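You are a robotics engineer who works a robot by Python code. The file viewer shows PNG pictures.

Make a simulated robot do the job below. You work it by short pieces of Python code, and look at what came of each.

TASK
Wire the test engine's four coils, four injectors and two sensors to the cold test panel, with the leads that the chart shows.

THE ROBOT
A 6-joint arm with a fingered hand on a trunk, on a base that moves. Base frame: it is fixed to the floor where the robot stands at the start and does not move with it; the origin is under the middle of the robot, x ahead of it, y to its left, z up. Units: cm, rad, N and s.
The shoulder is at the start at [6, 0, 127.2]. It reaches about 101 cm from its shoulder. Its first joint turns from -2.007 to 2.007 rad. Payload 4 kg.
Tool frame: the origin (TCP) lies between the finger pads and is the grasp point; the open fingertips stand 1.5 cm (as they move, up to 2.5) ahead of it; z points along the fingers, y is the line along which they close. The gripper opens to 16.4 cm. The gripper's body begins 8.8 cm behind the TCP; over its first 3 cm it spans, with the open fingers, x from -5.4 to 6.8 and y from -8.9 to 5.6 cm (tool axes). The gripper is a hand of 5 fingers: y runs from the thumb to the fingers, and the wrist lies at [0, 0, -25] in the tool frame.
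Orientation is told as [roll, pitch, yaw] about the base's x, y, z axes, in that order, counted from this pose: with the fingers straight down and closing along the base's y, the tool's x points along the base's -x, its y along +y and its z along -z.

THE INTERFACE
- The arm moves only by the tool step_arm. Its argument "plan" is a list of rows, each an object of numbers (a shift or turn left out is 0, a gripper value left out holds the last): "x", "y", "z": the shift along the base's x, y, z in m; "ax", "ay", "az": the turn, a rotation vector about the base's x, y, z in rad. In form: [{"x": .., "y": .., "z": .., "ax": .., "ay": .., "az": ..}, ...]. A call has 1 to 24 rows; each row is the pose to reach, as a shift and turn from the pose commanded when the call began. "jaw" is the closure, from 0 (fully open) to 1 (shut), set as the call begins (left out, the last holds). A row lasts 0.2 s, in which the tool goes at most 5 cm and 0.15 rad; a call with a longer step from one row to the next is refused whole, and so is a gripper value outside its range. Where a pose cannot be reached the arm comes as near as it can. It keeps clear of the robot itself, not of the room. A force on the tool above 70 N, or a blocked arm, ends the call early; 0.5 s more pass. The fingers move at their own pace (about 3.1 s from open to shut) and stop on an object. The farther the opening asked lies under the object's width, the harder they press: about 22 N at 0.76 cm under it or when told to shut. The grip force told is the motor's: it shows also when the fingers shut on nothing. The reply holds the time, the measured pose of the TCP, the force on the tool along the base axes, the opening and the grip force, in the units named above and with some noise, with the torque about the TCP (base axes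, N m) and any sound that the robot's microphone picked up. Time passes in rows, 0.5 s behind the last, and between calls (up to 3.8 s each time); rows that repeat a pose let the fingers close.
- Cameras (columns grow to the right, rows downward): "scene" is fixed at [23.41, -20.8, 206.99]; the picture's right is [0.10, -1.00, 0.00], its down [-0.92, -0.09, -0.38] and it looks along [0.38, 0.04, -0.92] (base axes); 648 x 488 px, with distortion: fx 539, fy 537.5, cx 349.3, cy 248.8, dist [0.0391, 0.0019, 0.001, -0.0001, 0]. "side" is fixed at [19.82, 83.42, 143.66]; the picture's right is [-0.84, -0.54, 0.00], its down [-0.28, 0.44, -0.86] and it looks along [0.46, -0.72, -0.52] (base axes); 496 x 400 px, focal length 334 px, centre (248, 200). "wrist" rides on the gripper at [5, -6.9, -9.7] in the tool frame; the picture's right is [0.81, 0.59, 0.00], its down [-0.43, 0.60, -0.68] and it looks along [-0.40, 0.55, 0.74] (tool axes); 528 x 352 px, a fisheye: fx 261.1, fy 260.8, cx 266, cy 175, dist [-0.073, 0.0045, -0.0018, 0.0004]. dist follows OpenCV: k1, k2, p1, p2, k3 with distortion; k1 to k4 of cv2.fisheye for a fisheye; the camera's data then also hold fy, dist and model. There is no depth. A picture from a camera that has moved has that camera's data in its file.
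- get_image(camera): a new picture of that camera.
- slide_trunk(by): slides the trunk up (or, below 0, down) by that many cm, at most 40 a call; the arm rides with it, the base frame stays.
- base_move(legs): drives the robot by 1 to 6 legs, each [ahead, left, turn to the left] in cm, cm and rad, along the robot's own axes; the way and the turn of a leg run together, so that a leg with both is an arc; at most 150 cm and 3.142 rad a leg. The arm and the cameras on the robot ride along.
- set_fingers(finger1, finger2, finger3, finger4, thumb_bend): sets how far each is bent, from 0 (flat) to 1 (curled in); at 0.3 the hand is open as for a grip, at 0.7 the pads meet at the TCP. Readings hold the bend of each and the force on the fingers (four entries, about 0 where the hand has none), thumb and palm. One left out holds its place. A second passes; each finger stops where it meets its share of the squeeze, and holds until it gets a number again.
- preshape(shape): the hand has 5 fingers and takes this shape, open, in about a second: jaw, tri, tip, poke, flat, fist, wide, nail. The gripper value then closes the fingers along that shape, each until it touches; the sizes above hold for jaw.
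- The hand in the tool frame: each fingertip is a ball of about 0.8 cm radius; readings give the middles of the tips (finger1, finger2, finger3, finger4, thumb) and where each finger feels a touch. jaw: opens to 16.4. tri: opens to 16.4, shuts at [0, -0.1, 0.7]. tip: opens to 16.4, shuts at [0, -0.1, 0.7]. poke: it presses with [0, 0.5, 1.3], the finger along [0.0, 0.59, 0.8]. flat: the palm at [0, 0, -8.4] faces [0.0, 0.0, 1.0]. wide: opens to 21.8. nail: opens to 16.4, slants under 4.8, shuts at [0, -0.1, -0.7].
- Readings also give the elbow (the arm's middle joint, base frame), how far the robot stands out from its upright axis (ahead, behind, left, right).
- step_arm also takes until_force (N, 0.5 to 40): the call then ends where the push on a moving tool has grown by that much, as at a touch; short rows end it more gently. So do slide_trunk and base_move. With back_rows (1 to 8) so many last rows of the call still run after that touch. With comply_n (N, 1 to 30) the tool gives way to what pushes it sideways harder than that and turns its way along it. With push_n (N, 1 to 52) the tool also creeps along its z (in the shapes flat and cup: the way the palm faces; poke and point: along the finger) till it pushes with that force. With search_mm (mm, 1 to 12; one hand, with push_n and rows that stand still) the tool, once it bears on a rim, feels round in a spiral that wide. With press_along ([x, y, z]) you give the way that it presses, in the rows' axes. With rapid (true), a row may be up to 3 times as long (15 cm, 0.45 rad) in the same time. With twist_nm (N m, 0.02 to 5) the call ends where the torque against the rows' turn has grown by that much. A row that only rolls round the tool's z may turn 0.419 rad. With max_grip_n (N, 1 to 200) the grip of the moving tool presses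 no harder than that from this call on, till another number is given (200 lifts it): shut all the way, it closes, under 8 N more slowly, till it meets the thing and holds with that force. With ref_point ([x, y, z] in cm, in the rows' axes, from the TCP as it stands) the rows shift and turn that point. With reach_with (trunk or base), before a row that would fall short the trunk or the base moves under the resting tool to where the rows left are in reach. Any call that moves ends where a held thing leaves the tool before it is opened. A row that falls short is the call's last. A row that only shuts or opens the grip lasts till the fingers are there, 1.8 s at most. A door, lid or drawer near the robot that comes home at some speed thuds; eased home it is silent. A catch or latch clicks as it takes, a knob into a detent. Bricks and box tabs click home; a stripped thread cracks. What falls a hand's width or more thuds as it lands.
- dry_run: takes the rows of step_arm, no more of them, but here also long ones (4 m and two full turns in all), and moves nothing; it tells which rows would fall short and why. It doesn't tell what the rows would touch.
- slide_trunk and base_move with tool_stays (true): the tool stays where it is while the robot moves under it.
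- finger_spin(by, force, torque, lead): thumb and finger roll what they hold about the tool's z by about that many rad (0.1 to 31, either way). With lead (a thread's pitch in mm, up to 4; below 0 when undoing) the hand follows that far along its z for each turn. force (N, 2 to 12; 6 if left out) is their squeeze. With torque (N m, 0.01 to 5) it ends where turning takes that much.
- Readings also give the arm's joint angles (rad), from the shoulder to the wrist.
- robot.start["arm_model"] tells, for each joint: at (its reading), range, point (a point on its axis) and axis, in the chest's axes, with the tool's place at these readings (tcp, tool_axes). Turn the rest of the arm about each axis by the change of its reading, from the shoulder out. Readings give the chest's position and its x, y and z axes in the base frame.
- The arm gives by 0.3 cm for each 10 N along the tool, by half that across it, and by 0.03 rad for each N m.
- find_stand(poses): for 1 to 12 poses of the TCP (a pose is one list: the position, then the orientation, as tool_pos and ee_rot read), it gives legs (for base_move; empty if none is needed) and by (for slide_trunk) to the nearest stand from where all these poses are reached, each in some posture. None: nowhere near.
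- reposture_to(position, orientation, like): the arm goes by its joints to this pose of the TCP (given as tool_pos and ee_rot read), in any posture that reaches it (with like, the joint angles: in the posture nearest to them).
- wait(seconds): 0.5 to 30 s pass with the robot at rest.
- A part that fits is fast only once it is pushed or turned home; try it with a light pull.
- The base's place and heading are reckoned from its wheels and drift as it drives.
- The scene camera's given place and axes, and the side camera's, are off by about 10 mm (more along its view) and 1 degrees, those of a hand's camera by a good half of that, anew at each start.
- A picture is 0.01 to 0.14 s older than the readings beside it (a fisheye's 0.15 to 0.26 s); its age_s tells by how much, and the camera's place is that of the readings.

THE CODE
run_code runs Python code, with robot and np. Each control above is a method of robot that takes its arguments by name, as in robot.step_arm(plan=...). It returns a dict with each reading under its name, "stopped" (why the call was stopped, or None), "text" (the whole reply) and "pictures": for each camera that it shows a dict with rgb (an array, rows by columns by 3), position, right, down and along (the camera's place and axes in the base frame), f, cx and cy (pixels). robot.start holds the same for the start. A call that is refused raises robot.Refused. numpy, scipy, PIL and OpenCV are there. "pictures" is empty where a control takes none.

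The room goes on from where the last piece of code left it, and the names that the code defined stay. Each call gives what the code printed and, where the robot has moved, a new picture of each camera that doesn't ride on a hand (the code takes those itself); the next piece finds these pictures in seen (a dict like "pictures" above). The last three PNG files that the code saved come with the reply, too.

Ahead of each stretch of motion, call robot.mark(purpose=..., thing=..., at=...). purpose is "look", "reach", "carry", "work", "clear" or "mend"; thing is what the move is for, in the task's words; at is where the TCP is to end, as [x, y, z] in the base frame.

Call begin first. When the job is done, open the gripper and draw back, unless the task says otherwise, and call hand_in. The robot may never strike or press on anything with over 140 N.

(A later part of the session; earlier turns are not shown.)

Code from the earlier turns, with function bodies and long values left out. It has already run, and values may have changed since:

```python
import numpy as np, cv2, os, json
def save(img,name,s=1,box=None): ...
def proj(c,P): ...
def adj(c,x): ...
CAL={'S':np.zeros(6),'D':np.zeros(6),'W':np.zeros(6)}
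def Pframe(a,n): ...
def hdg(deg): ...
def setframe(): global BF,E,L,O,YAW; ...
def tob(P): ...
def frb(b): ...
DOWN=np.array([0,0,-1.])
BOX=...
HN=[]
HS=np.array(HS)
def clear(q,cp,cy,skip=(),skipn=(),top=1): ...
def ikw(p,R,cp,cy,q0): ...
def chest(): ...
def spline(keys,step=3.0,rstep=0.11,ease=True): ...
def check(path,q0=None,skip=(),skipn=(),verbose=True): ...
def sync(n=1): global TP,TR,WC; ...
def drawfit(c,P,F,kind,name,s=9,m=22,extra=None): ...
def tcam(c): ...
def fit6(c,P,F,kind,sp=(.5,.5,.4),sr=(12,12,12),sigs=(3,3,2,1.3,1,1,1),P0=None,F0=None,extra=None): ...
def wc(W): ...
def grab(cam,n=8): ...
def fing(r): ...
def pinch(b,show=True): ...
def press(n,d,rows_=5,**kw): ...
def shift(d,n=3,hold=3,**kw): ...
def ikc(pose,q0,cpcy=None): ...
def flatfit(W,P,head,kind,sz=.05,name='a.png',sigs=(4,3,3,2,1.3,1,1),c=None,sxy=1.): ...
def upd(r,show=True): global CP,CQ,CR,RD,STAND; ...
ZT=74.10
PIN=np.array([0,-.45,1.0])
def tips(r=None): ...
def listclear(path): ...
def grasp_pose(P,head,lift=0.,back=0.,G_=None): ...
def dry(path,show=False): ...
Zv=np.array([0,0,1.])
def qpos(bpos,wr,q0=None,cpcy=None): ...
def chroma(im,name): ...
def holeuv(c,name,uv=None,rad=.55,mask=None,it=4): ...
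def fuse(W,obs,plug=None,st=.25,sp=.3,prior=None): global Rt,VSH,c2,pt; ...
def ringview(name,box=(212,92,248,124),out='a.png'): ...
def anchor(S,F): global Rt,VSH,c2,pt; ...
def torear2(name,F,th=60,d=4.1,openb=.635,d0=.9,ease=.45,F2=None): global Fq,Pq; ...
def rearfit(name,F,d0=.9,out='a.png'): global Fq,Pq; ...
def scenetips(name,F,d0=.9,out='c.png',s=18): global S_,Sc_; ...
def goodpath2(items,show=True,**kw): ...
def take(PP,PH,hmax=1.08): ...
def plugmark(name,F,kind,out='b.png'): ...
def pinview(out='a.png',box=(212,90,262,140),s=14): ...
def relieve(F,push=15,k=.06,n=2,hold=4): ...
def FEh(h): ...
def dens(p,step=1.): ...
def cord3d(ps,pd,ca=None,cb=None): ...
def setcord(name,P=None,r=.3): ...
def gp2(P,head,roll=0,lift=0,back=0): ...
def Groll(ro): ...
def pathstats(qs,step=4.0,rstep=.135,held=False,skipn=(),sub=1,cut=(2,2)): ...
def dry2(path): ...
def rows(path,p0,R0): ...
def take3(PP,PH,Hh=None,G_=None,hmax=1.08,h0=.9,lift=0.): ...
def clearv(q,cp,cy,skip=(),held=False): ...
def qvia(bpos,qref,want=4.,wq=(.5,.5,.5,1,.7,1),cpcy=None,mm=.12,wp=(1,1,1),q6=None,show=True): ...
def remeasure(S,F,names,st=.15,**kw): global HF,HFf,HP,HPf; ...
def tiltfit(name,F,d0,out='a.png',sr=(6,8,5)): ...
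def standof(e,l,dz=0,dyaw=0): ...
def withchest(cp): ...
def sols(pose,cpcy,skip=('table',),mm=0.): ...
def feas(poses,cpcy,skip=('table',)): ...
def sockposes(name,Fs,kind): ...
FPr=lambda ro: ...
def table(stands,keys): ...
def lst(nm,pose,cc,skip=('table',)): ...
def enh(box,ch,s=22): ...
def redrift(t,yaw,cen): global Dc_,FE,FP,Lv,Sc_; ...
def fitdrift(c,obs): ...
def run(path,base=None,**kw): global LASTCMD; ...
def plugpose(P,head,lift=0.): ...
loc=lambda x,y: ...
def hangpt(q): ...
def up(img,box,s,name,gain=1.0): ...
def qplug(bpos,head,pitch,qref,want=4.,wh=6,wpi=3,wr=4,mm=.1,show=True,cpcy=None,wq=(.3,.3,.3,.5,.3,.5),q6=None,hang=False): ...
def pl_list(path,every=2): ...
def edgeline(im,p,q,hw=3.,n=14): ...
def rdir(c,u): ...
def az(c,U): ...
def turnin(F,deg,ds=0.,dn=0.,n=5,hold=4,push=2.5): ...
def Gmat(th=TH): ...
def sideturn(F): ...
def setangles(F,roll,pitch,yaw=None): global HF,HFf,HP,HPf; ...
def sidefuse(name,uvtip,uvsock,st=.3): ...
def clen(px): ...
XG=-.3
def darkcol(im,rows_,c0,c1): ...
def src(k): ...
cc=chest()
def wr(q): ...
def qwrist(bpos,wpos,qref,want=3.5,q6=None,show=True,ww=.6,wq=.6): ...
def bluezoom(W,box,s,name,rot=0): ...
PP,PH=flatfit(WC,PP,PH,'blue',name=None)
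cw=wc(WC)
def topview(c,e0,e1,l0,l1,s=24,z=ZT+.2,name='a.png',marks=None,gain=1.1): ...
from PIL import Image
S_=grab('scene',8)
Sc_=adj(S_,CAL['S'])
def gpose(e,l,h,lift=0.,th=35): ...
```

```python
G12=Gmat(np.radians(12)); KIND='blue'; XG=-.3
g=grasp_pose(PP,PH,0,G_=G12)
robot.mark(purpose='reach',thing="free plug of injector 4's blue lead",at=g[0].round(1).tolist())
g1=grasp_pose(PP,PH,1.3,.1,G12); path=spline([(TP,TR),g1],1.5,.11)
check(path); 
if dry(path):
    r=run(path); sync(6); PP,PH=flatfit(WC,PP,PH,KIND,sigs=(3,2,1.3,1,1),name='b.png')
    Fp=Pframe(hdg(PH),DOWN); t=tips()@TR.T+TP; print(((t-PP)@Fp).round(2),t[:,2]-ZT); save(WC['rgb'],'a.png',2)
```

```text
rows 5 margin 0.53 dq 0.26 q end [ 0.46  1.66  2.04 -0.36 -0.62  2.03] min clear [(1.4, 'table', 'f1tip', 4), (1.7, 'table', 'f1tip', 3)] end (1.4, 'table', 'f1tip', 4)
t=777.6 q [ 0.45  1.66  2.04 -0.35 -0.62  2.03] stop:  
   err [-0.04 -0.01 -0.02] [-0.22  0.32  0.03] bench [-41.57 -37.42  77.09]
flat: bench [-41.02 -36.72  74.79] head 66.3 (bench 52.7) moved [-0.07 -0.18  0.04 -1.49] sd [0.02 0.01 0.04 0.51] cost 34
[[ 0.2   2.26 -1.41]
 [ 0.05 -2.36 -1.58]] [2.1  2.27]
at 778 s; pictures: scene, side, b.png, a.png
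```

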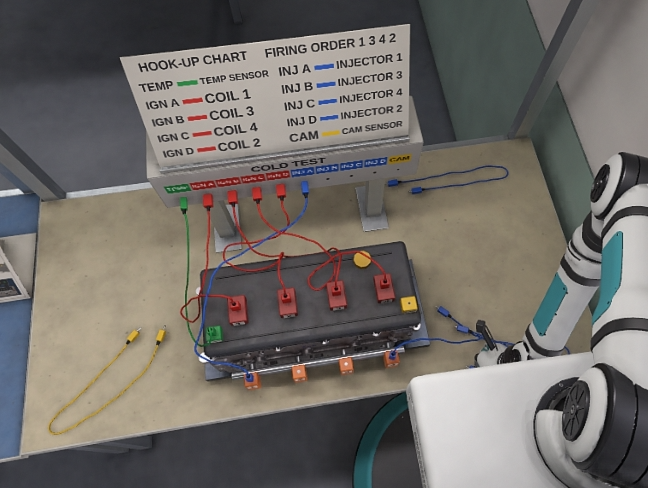

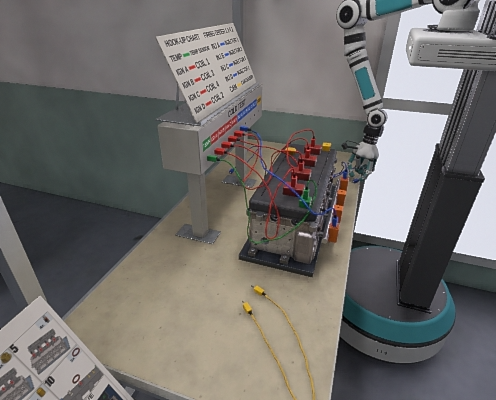

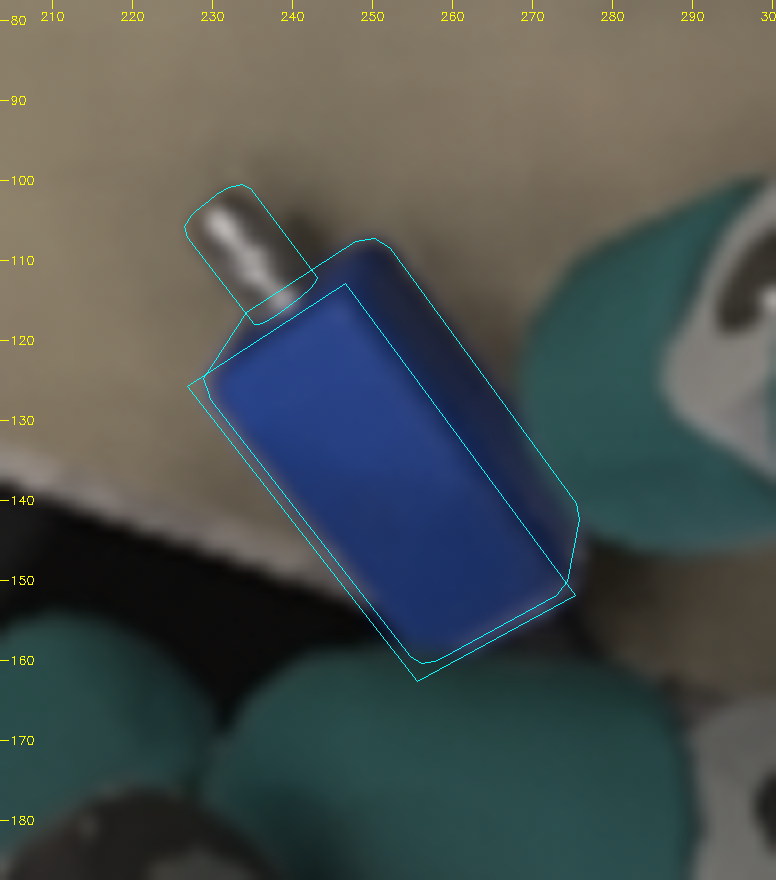

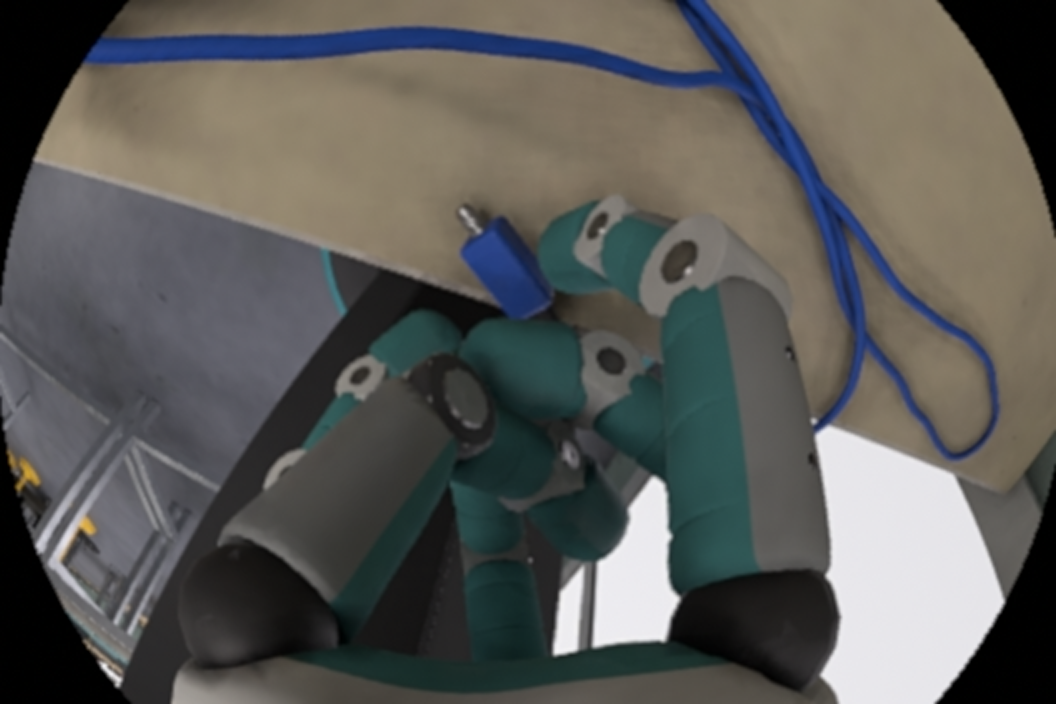

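```python
r=shift(-Zv*1.28-Fp[:,0]*.05,n=2,hold=1); sync(6); PP,PH=flatfit(WC,PP,PH,KIND,sigs=(3,2,1.3,1,1),name=None)
Fp=Pframe(hdg(PH),DOWN); t=tips()@TR.T+TP; print(((t-PP)@Fp).round(2),t[:,2]-ZT)
if .65<(t[:,2]-ZT).mean()<1.1:
    pinch(.76); sync(8); t=tips()@TR.T+TP; print(t[:,2]-ZT); 
    Pt=TR.T@(PP-TP); Ft=TR.T@Fp
    o=fit6(tcam(WC),Pt,Ft,KIND,sp=(.3,.15,.2),sr=(3,4,6)); HP,HF=o[:2]; drawfit(tcam(WC),HP,HF,KIND,'a.png',8); print(HP,o[2]['x'],tob(TP+TR@HP))
```

```text
t=778.4 q [ 0.45  1.69  2.01 -0.35 -0.62  2.03] stop:  
   bend 0.62 0.62 f1 [ 2.31 -0.83  1.07] f4 [-2.32 -0.83  0.91] forces [0.1, 0.0, 0.0, 0.0, 0.0, 0.0] F bench [0.2 0.4 0.5]
   bench [-41.76 -37.25  75.86]
flat: bench [-41.   -36.68  74.76] head 68.6 (bench 54.9) moved [0.01 0.04 0.01 2.24] sd [0.02 0.01 0.04 0.55] cost 28
[[ 0.1   2.02 -0.21]
 [ 0.12 -2.61 -0.38]] [0.87 1.04]
t=779.5 q [ 0.45  1.69  2.01 -0.35 -0.62  2.03] stop:  ['touch: [[0.62, -0.16, 0.58], -, -, [-0.82, -0.2, 0.64], -]']
   bend 0.69 0.68 f1 [ 1.2  -0.17  0.97] f4 [-1.33 -0.25  0.91] forces [5.6, 0.0, 0.0, 5.7, 0.1, 0.0] F bench [-0.   0.4  0.4]
[0.87 0.95]
[ 0.03 -0.47  1.18] [-0.18, -0.25, -0.07, -1.61, 0.29, -1.06, 0.18, 0.0] [-41.3  -36.69  74.83]
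at 780 s; pictures: scene, side, a.png
```

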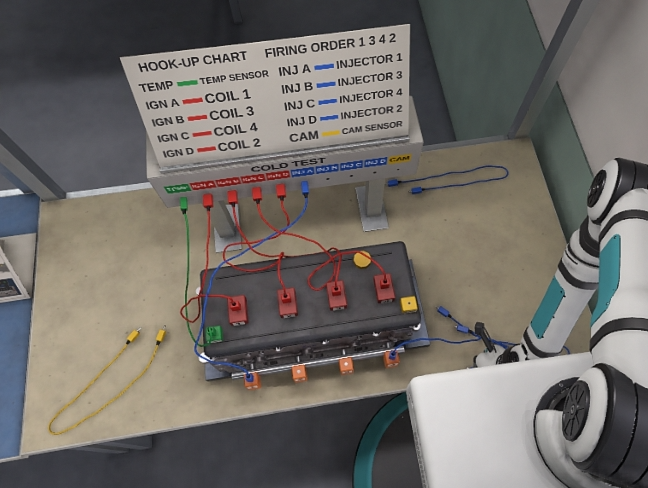

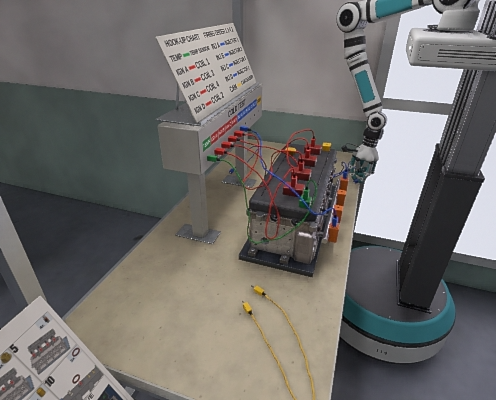

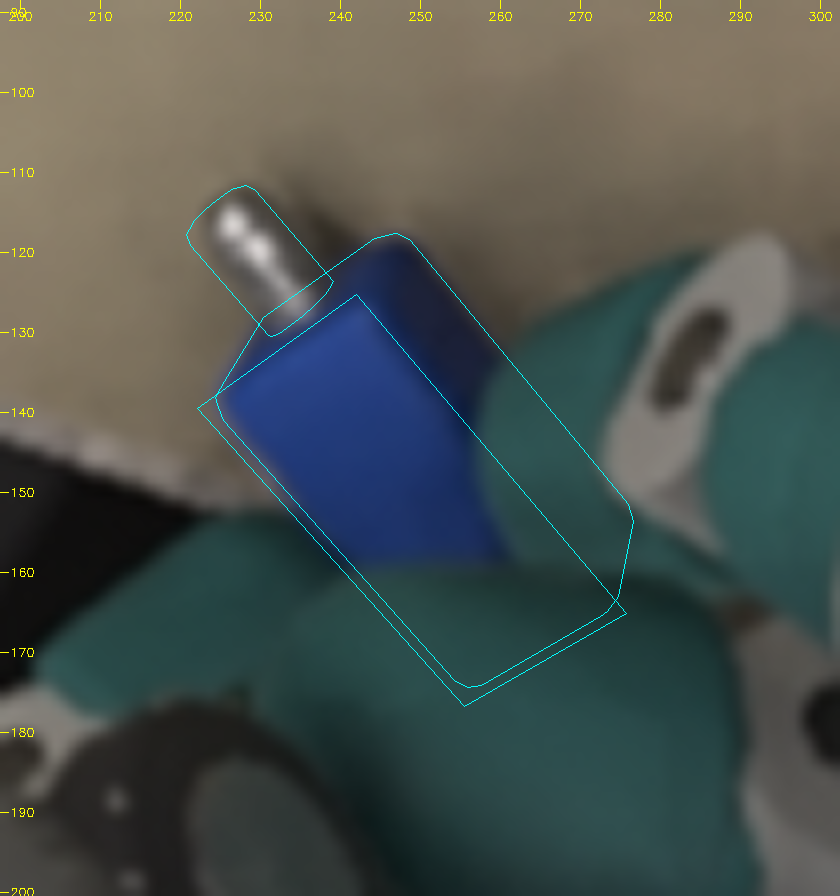

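```python
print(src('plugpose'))
def pp(e,l,h,lift): return plugpose(frb([e,l,ZT+.65]),YAW+h,lift)
keys=[(TP,TR),pp(-41,-37.8,52,3.5),pp(-38.8,-45,32,7),pp(-38.1,-52,12,5),pp(-38.3,-53.7,5,2.2)]
path=spline(keys,2.6,.11); check(path); listclear(path)
if dry(path):
    robot.mark(purpose='carry',thing="blue plug over the other blue lead's strand, to undo their weave",at=path[-1][0].round(1).tolist())
    r=run(path); fing(r); sync(8); save(WC['rgb'],'a.png',2); _=topview(wc(WC),-47,-22,-70,-35,26,name='b.png',marks=[tob(TP+TR@HP)[:2]])
```

```text
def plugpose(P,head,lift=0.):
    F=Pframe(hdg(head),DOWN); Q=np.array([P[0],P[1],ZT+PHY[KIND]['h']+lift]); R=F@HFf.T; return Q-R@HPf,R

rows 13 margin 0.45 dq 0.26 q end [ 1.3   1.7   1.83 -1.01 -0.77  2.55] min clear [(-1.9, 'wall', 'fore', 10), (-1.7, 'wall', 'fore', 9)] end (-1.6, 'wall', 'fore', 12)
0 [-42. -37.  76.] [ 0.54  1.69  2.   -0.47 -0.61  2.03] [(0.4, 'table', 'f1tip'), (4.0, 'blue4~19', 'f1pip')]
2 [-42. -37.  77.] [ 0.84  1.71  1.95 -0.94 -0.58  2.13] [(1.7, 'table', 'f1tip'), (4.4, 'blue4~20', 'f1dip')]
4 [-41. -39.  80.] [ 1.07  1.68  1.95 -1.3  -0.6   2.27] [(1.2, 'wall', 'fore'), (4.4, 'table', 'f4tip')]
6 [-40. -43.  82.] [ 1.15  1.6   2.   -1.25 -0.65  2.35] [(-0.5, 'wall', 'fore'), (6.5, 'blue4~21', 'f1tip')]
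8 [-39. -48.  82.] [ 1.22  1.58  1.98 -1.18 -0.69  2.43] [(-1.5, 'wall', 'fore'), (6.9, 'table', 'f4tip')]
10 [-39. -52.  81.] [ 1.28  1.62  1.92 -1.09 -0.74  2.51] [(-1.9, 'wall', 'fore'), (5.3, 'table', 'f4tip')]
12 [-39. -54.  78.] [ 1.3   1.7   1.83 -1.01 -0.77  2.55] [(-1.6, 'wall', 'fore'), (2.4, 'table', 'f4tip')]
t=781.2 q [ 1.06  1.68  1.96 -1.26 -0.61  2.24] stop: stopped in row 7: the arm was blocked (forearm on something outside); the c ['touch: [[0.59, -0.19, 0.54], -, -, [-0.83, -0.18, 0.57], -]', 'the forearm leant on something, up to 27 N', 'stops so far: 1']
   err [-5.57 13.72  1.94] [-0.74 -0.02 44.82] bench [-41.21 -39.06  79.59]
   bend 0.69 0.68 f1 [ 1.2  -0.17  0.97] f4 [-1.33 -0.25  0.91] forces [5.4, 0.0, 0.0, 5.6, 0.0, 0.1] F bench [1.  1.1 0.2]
at 781 s; pictures: scene, side, a.png, b.png
```

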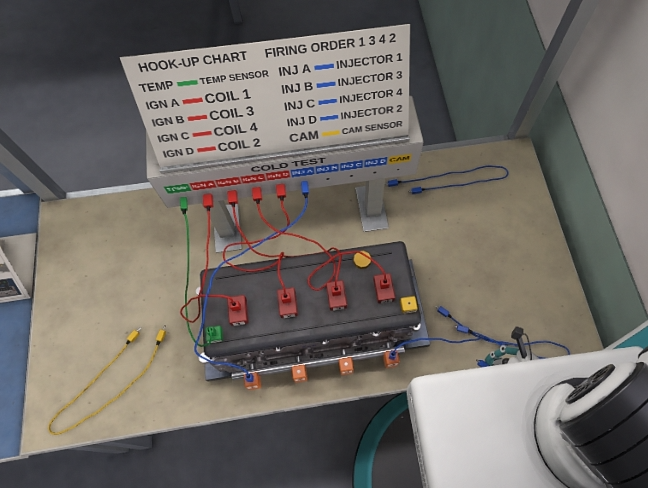

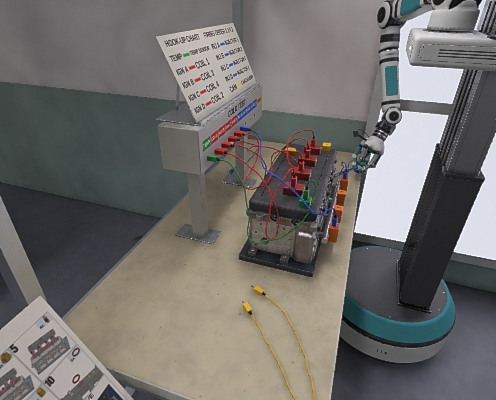

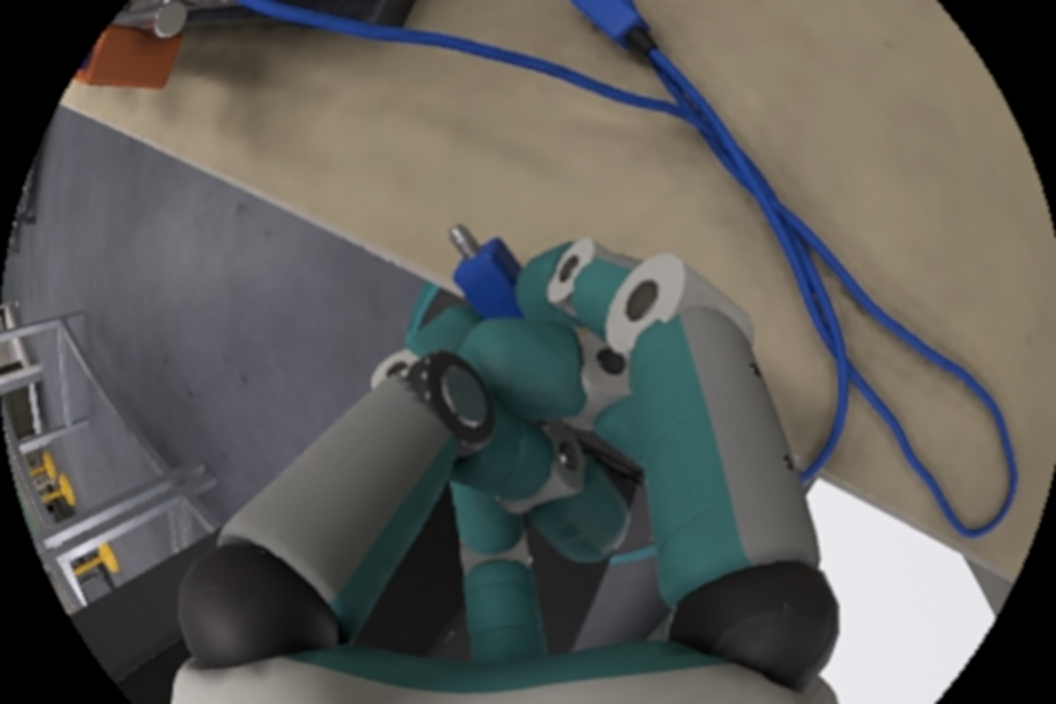

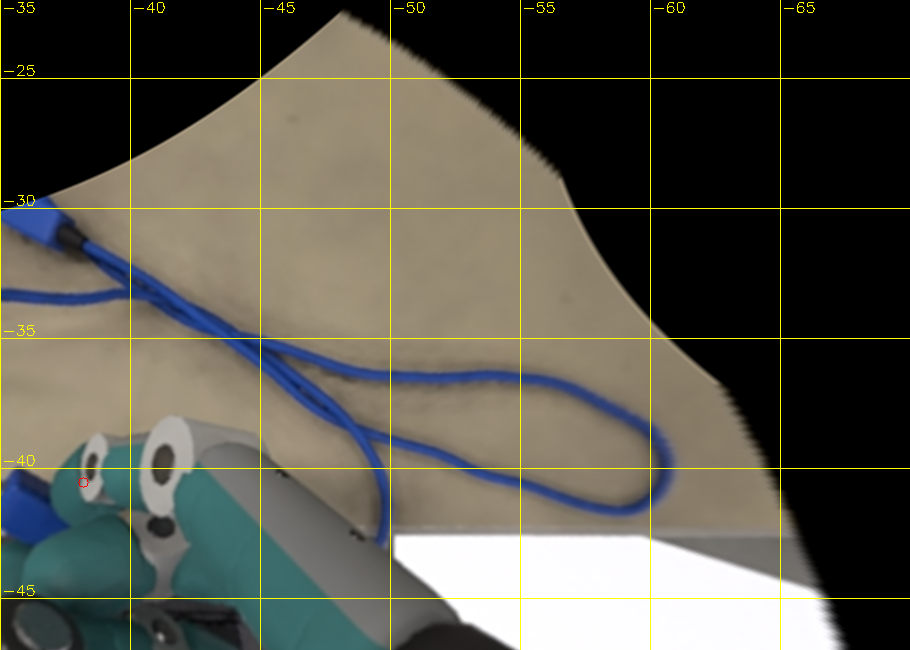

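```python
print(RD['text'][:1500])
print('model clearance at the contact',clear(CQ,*cc,top=3))
HPf,HFf=HP.copy(),HF.copy()
d0=[c for c in clear(CQ,*cc,top=5) if c[1]=='wall'][0][0]
lo,hi=BOX['wall']; BOX['wall']=(lo,[hi[0],hi[1]+d0+.1,hi[2]]); print(BOX['wall'])
SOFT=('green','red','blue','loop','arcs','CIGN','CINJ')
def gate(path,mn=2.0,verbose=True):
    """least clearance of arm links (not the fingers) to hard things along a path"""
    cp,cy=chest(); q=CQ; worst=(99,); c0=None
    soft=[k for k in BOX if k.startswith(SOFT)]
    fingers=('f1','f2','f3','f4','th')
    c0=clear(q,cp,cy,skip=soft,skipn=fingers)[0]
    for i,(p,R) in enumerate(path):
        q,e=ikw(p,R,cp,cy,q); c=clear(q,cp,cy,skip=soft,skipn=fingers)
        lim=mn if i>2 else min(mn,c0)
        if c[0]-lim<worst[0]: worst=(round(c[0]-lim,1),c,i)
    if verbose or worst[0]<0: print('   gate',worst)
    return worst[0]>=0
_run0=run
def run(path,base=None,mn=2.0,**kw):
    if not gate(path,mn): raise RuntimeError('clearance gate: nothing moved')
    return _run0(path,base,**kw)
for h in (-20,-10,0,15,30):
    q=ikc(pp(-38.3,-53.3,h,0),[.87,1.6,1.86,-.4,-.45,2.4]); print(h,q.round(2),clear(q,*cc,skip=('table',)))
```

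```text
clock: 781.2
tool_pos: [50.37, -52.34, 79.61]
ee_rot: [-0.632, 0.019, 2.746]
wrist_force: [0.7, 1.3, 0.2]
ft_torque: [0.03, 0.01, 0.02]
grip_width: 4.37
grip_force: 6.1
shape: fingers
bend: [0.69, 0.86, 0.85, 0.68, 1.0]
finger forces: [5.4, 0.0, 0.0, 5.6, 0.0, 0.1]
fingertips: [[1.2, -0.17, 0.67], [0.56, -1.33, -2.6], [-0.44, -0.96, -2.41], [-1.33, -0.25, 0.61], [-0.02, 2.9, -4.31]]
touch: [[0.59, -0.19, 0.54], -, -, [-0.83, -0.18, 0.57], -]
joint angles: [1.056, 1.676, 0.0, 1.958, -1.258, -0.606, 2.243]
elbow: [54.79, -76.96, 137.28]
joints allow a turn about the tool's z of: [0.698, -5.236]
the forearm leant on something, up to 27 N
trunk travel left (down, up): [-97.7, 1.3]
robot x, y, heading: [25.73, -53.19, 0.227]
stands out: [30.8, 33.0, 30.8, 38.7]
chest position: [25.5, -53.08, 144.84]
chest axes: [[0.9743, 0.2252, -0.0005], [-0.2252, 0.9743, 0.0], [0.0005, 0.0001, 1.0]]
stops so far: 1
stopped in row 7: the arm was blocked (forearm on something outside); the commanded pose is now the measured one
model clearance at the contact [(1.8, 'wall', 'fore'), (4.4, 'table', 'f4tip'), (4.8, 'blue4~19', 'f1tip')]
([-200, -90, 0], [100, -70.10000000000001, 250])
-20 [ 0.84  1.62  1.9  -0.22 -0.55  2.88] (4.1, 'wall', 'fore')
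-10 [ 0.87  1.61  1.89 -0.3  -0.51  2.75] (3.3, 'wall', 'fore')
0 [ 0.89  1.61  1.87 -0.38 -0.47  2.62] (2.8, 'wall', 'fore')
15 [ 0.91  1.6   1.85 -0.51 -0.4   2.47] (2.2, 'wall', 'fore')
30 [ 0.92  1.59  1.82 -0.65 -0.33  2.34] (2.1, 'wall', 'fore')
at 781 s; pictures: none, as the robot has not moved
```

```python
def pq(e,l,h,lift,pitch=0.):
    Fh=Pframe(hdg(YAW+h),DOWN); a,s,n=Fh.T; p=np.radians(pitch)
    Fw=np.column_stack([a*np.cos(p)-n*np.sin(p),s,n*np.cos(p)+a*np.sin(p)])
    R=Fw@HF.T; return frb([e,l,ZT+.65+lift])-R@HP,R
keys=[(TP,TR),pq(-39.8,-40,42,5.5,4),pq(-38.3,-46,15,6.5,-5),pq(-38.1,-51.5,-8,4.5,-3),pq(-38.3,-53.5,-15,2.2,0)]
path=spline(keys,2.6,.125); check(path); listclear(path); print(gate(path,3.0))
```

```text
rows 13 margin 0.20 dq 0.25 q end [ 0.86  1.55  1.96 -0.26 -0.53  2.8 ] min clear [(0.6, 'wall', 'fore', 0), (2.3, 'table', 'f1tip', 12)] end (2.3, 'table', 'f1tip', 12)
0 [-41. -39.  80.] [ 0.98  1.65  2.   -1.1  -0.61  2.2 ] [(0.6, 'wall', 'fore'), (4.5, 'table', 'f4tip')]
2 [-41. -40.  81.] [ 0.74  1.57  2.1  -0.65 -0.61  2.15] [(4.8, 'blue4~20', 'f1tip'), (5.0, 'blue4~21', 'f1tip')]
4 [-40. -42.  82.] [ 0.6   1.5   2.14 -0.37 -0.58  2.27] [(5.6, 'blue4~21', 'f1tip'), (5.8, 'blue4~22', 'f1tip')]
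6 [-39. -45.  82.] [ 0.59  1.45  2.13 -0.24 -0.51  2.4 ] [(6.4, 'table', 'f1tip'), (6.6, 'blue4~20', 'f4tip')]
8 [-39. -48.  82.] [ 0.67  1.44  2.1  -0.23 -0.46  2.56] [(6.3, 'table', 'f1tip'), (7.2, 'blue4~22', 'f4tip')]
10 [-39. -51.  81.] [ 0.77  1.47  2.04 -0.23 -0.48  2.72] [(4.8, 'table', 'f1tip'), (4.9, 'wall', 'fore')]
12 [-39. -53.  78.] [ 0.86  1.55  1.96 -0.26 -0.53  2.8 ] [(2.3, 'table', 'f1tip'), (2.8, 'wall', 'fore')]
   gate (-0.2, (2.8, 'wall', 'fore'), 12)
False
at 781 s; pictures: none, as the robot has not moved
```

```python
keys=[(TP,TR),pq(-39.8,-40,42,5.5,4),pq(-38.3,-46,15,6.5,-5),pq(-38.1,-51.3,-10,4.5,-4),pq(-38.3,-53.2,-17,2.0,-1)]
path=spline(keys,2.6,.125)
if dry(path):
    robot.mark(purpose='carry',thing="blue plug over the other blue lead's strand, to undo their weave",at=path[-1][0].round(1).tolist())
    r=run(path,mn=2.5); fing(r); sync(8); save(WC['rgb'],'a.png',2); _=topview(wc(WC),-47,-22,-70,-35,26,name='b.png',marks=[tob(TP+TR@HP)[:2]])
    o=fit6(tcam(WC),HP,HF,KIND,sp=(.2,.1,.15),sr=(3,6,4)); print(o[0],o[2]['x'],o[2]['cost'])
```

```text
gate (0.9, (3.4, 'wall', 'fore'), 13)
t=784.6 q [ 0.84  1.55  1.97 -0.23 -0.54  2.82] stop:  ['touch: [[0.56, -0.2, 0.66], -, -, [-0.79, -0.15, 0.6], -]', 'stops so far: 1']
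   err [-0.15 -0.01  0.28] [-0.08 -0.13 -0.07] bench [-39.09 -52.96  78.1 ]
   bend 0.69 0.68 f1 [ 1.2  -0.17  0.97] f4 [-1.33 -0.25  0.91] forces [5.4, 0.0, 0.0, 5.6, 0.1, 0.0] F bench [-1.1  0.3  0.1]
[-0.   -0.35  1.27] [-0.1, -0.04, 0.11, -2.63, -1.33, 1.42, -0.31, 0.0] 44
at 785 s; pictures: scene, side, a.png, b.png
```

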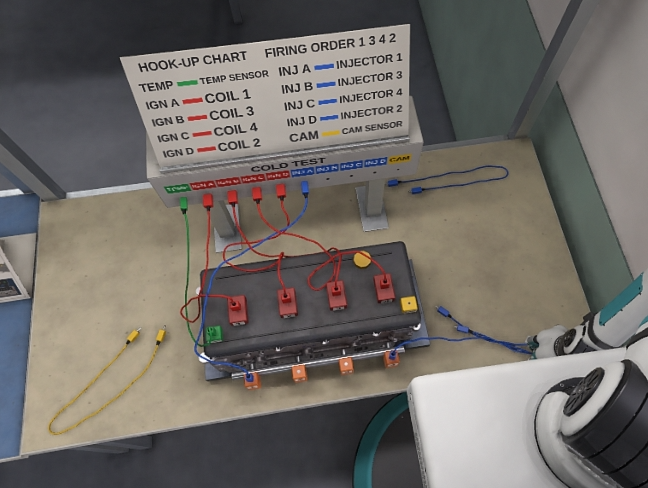

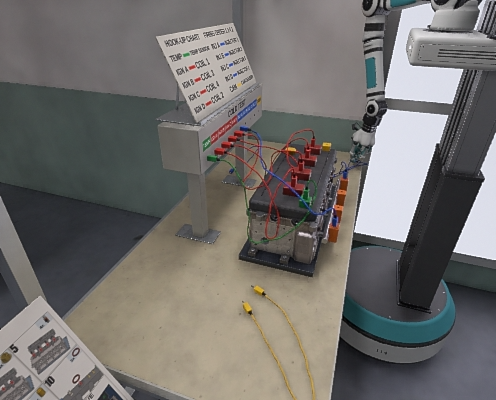

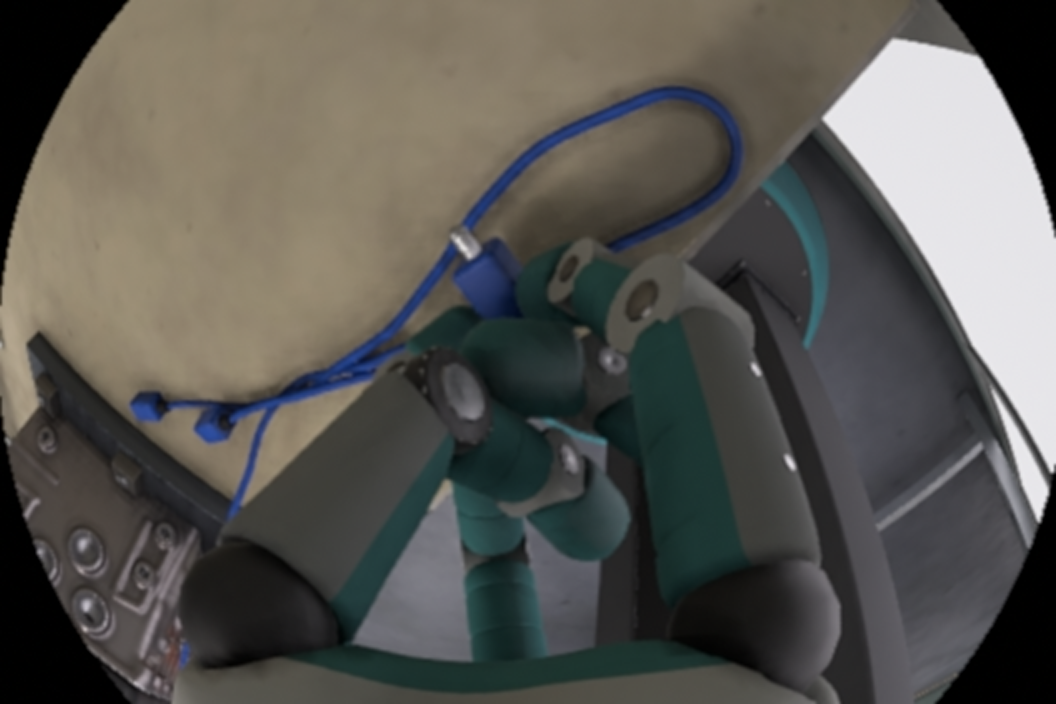

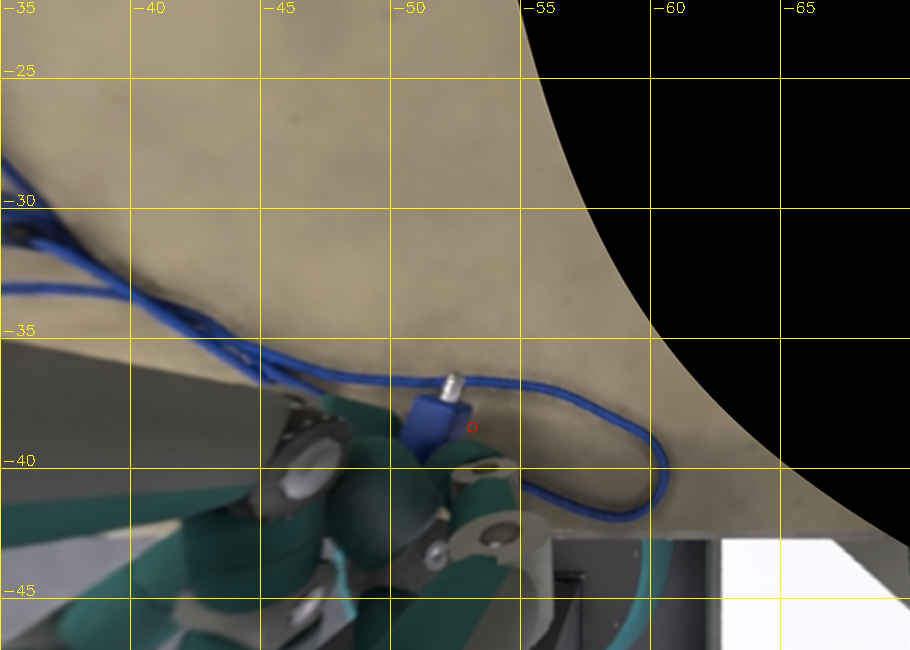

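```python
HP=(HP+o[0])/2; HPf=HP.copy()
g=pq(-38.35,-53.2,-17,-.15,-2)
robot.mark(purpose='work',thing="blue plug: slide it inside the other lead's loop to open the loop",at=pq(-27.5,-53,15,0)[0].round(1).tolist())
path=[(TP+(g[0]-TP)*u,g[1]) for u in (.35,.62,.8,.92,1.)]
r=run(path,until_force=2.0); fing(r); sync(8); print(tob(TP+TR@HP),(tips()@TR.T+TP)[:,2]-ZT)
save(WC['rgb'],'a.png',3,(170,60,400,220))
```

```text
gate (1.5, (3.5, 'wall', 'fore'), 0)
t=786.3 q [ 0.83  1.59  1.91 -0.24 -0.5   2.84] stop: stopped in row 4: the force on the tool changed by as much as was asked; th ['touch: [[0.72, -0.22, 0.54], -, -, [-0.7, -0.27, 0.58], -]', 'stops so far: 1']
   err [-0.04 -0.05  0.51] [ 0.26 -0.24  0.12] bench [-38.98 -53.06  76.24]
   bend 0.69 0.68 f1 [ 1.19 -0.19  0.72] f4 [-1.33 -0.25  0.91] forces [5.8, 0.0, 0.0, 5.8, 0.1, 0.0] F bench [-0.7  0.6 -0.8]
[-38.39 -53.23  75.11] [1.42 1.33]
at 786 s; pictures: scene, side, a.png
```

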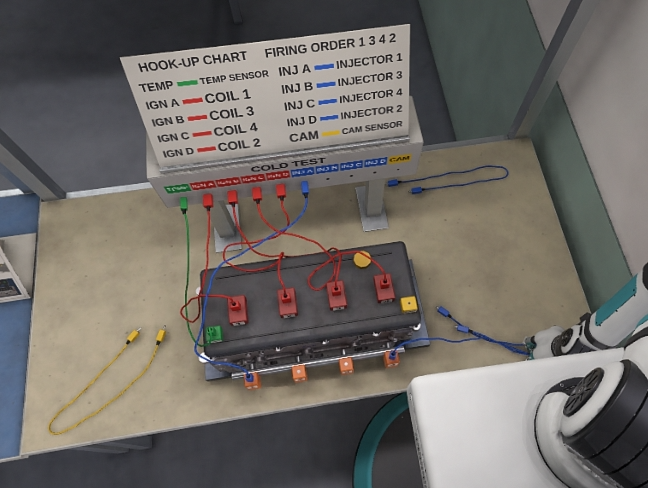

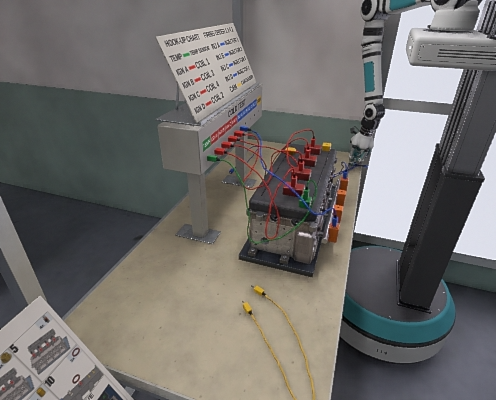

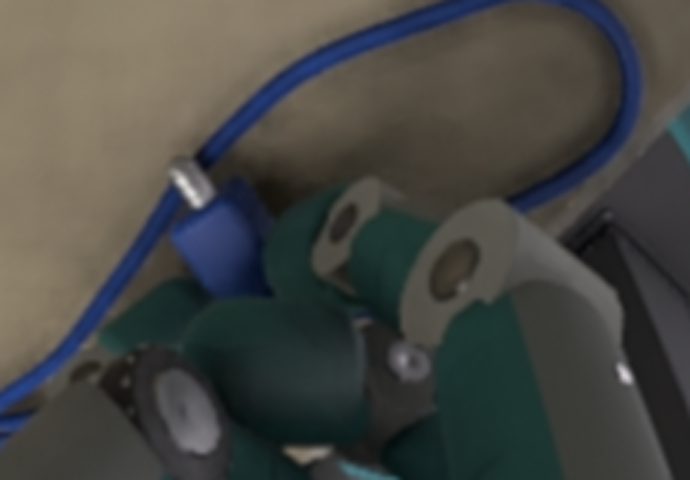

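```python
r=press(1.5,-Zv,3); print(tob(TP+TR@HP),(tips()@TR.T+TP)[:,2]-ZT); sync(6); save(WC['rgb'],'a.png',4,(190,90,300,180))
o=fit6(tcam(WC),HP,HF,KIND,sp=(.2,.1,.15),sr=(3,6,4)); print(o[0],o[2]['x'],o[2]['cost'])
```

```text
t=787.0 q [ 0.83  1.59  1.9  -0.24 -0.5   2.84] stop:  ['touch: [[0.64, -0.19, 0.62], -, -, [-0.67, -0.31, 0.56], -]', 'stops so far: 1']
   bend 0.69 0.68 f1 [ 1.19 -0.19  0.72] f4 [-1.33 -0.25  0.91] forces [5.8, 0.0, 0.0, 6.0, 0.0, 0.1] F bench [ 0.1  0.4 -0.5]
[-38.2  -53.18  75.1 ] [1.42 1.33]
[-0.01 -0.29  1.27] [-0.11, -0.02, 0.07, -1.55, -4.33, 2.16, -0.38, 0.0] 44
at 787 s; pictures: scene, side, a.png
```

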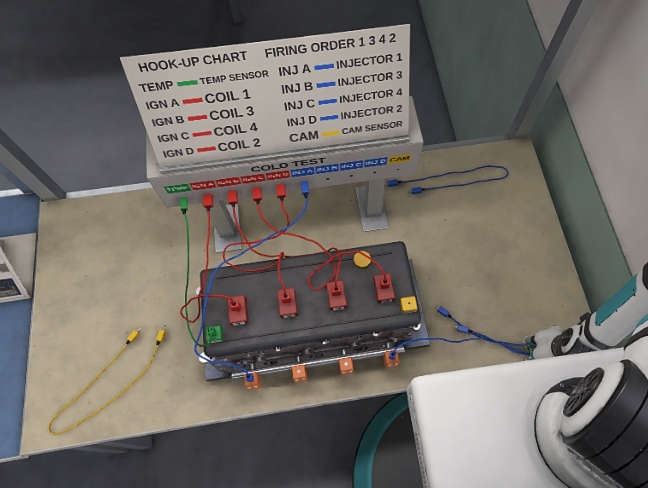

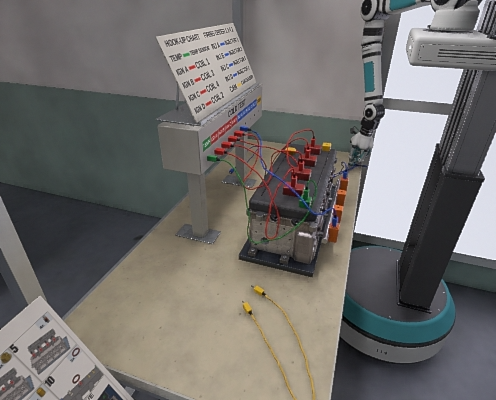

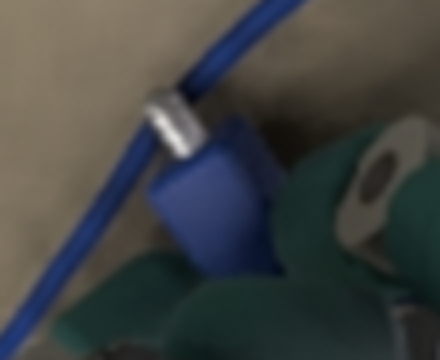

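```python
keys=[(TP,TR),pq(-38.2,-53.2,-17,0.0,-1),pq(-33,-53.3,-2,0,-1),pq(-27.5,-53,14,0,-1)]
g0=keys[1]; path=[(TP+(g0[0]-TP)*.6,g0[1]),g0,g0]+spline(keys[1:],1.5,.08)
check(path)
if dry(path):
    r=run(path,push_n=2.0,press_along=[0.,0.,-1.]); fing(r); sync(8); print(tob(TP+TR@HP),(tips()@TR.T+TP)[:,2]-ZT)
    save(WC['rgb'],'a.png',2); S_=grab('scene',6); Sc_=adj(S_,CAL['S']); _=topview(Sc_,-47,-12,-70,-22,22,name='b.png')
```

```text
rows 12 margin 0.10 dq 0.08 q end [ 0.64  1.57  1.69 -0.64 -0.26  2.9 ] min clear [(0.1, 'table', 'f1tip', 1), (0.1, 'table', 'f1tip', 2)] end (0.1, 'table', 'f1tip', 11)
   gate (1.5, (3.5, 'wall', 'fore'), 0)
t=789.8 q [ 0.64  1.57  1.7  -0.58 -0.27  2.85] stop:  ['touch: [[0.54, -0.12, 0.51], -, -, [-0.81, -0.28, 0.64], -]', 'stops so far: 1']
   err [-0.03 -0.06 -0.09] [-0.51 -0.14  0.19] bench [-28.15 -53.2   75.79]
   bend 0.69 0.68 f1 [ 1.21 -0.14  0.86] f4 [-1.27 -0.25  0.92] forces [6.7, 0.0, 0.0, 6.4, 0.0, 0.0] F bench [0.  0.  2.7]
[-27.54 -53.06  74.66] [0.84 0.86]
at 790 s; pictures: scene, side, a.png, b.png
```

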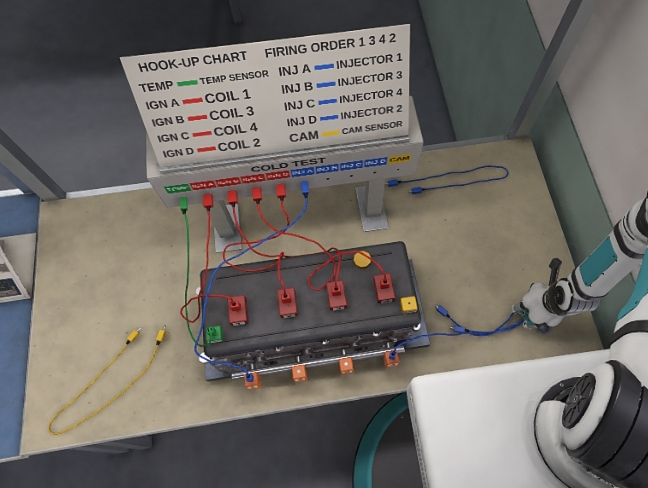

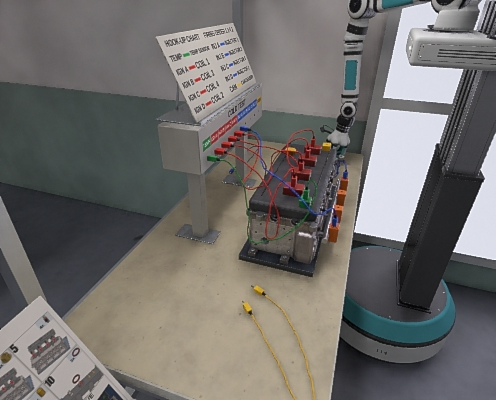

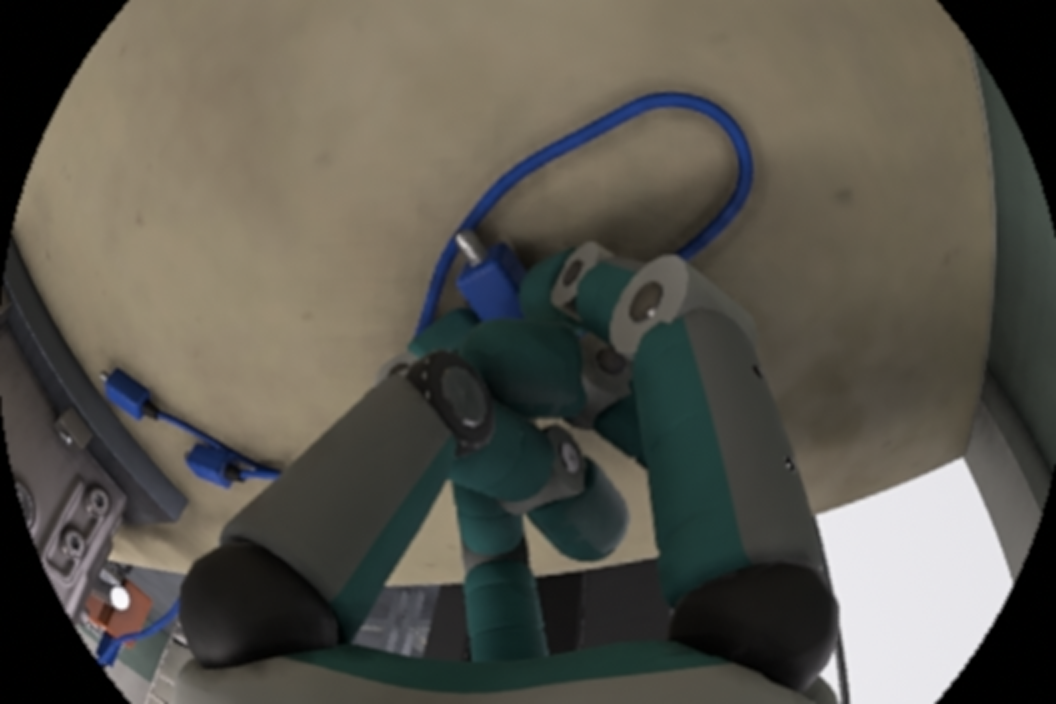

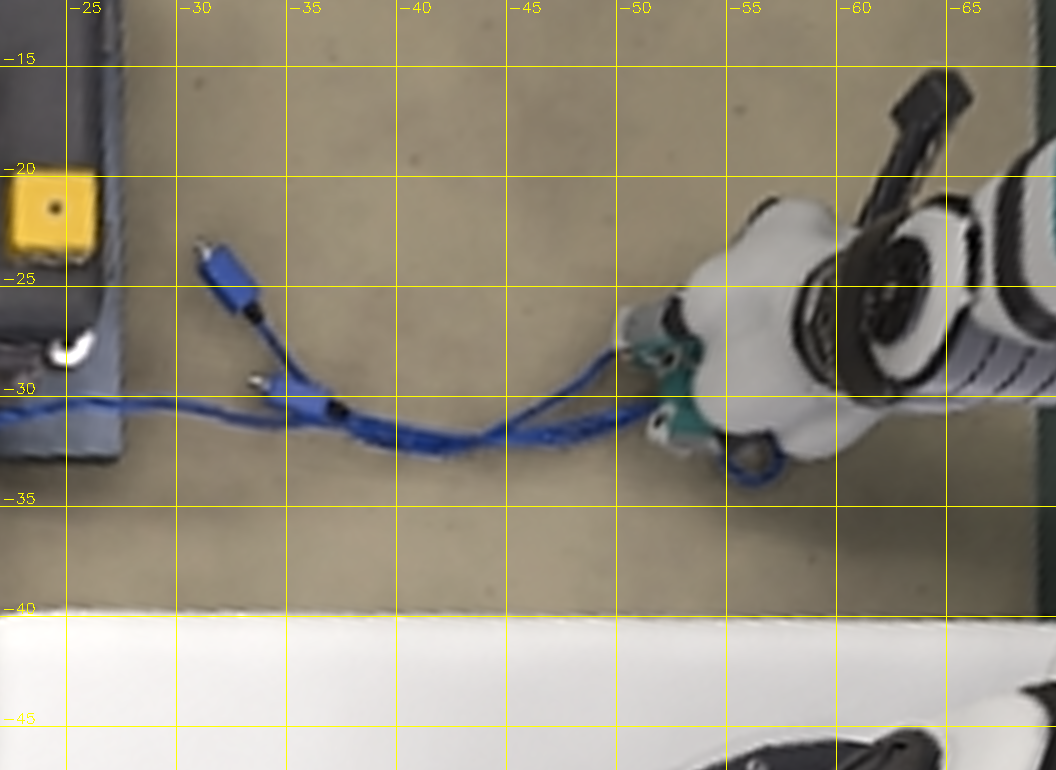

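```python
g=pq(-28.2,-53.6,24,0.03,-1); path=spline([(TP,TR),g],.6,.08); check(path)
if dry(path):
    r=run(path); robot.mark(purpose='clear',thing="blue plug, laid inside the other lead's loop",at=(TP+Zv*6).round(1).tolist())
    pinch(.635); sync(8); save(WC['rgb'],'a.png',2)
    P3,H3=flatfit(WC,TP+TR@HP,YAW+24,'blue',name=None)
    S_=grab('scene',8); Sc_=adj(S_,CAL['S'])
    PP,PH=flatfit(None,frb([-30,-35.7,ZT+.65]),YAW+72,'blue',c=Sc_,name='b.png')
    lst('b2b',grasp_pose(PP,PH),cc); lst('pre',grasp_pose(PP,PH,4,1),cc)
```

```text
rows 4 margin 0.13 dq 0.08 q end [ 0.68  1.57  1.68 -0.82 -0.24  2.87] min clear [(0.1, 'table', 'f1tip', 0), (0.1, 'table', 'f1tip', 1)] end (0.1, 'table', 'f1tip', 3)
   gate (5.3, (7.3, 'wall', 'fore'), 3)
t=791.1 q [ 0.69  1.57  1.68 -0.84 -0.24  2.89] stop:  ['touch: [[0.6, -0.17, 0.44], -, -, [-0.77, -0.13, 0.67], -]', 'stops so far: 1']
   err [-0.08  0.02 -0.05] [ 0.34 -0.01 -0.22] bench [-28.85 -53.81  75.86]
t=792.1 q [ 0.69  1.57  1.68 -0.84 -0.24  2.89] stop:  ['stops so far: 1']
   bend 0.63 0.63 f1 [ 2.23 -0.64  0.91] f4 [-2.08 -0.72  0.99] forces [0.0, 0.0, 0.0, 0.0, 0.0, 0.0] F bench [-0.1  0.1  0.2]
flat: bench [-28.08 -53.21  74.75] head 26.7 (bench 13.0) moved [  0.09   0.37  -0.   -10.97] sd [0.03 0.02 0.05 0.49] cost 52
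flat: bench [-30.39 -35.61  74.75] head 84.9 (bench 71.3) moved [-0.4  -0.01 -0.   -0.73] sd [0.05 0.07 0.05 1.79] cost 97
b2b        0.83 [ 0.6   1.71  1.65  1.61  0.58 -0.38] cl -0.9 sum 1.2 | 0.24 [ 0.6   1.71  1.65 -1.54 -0.58  2.76] cl -0.9 sum 1.2
pre        0.79 [ 0.63  1.59  1.77  1.59  0.58 -0.4 ] cl -1.1 sum 1.2 | 0.26 [ 0.63  1.59  1.77 -1.55 -0.58  2.74] cl -1.1 sum 1.2
at 792 s; pictures: scene, side, a.png, b.png
```

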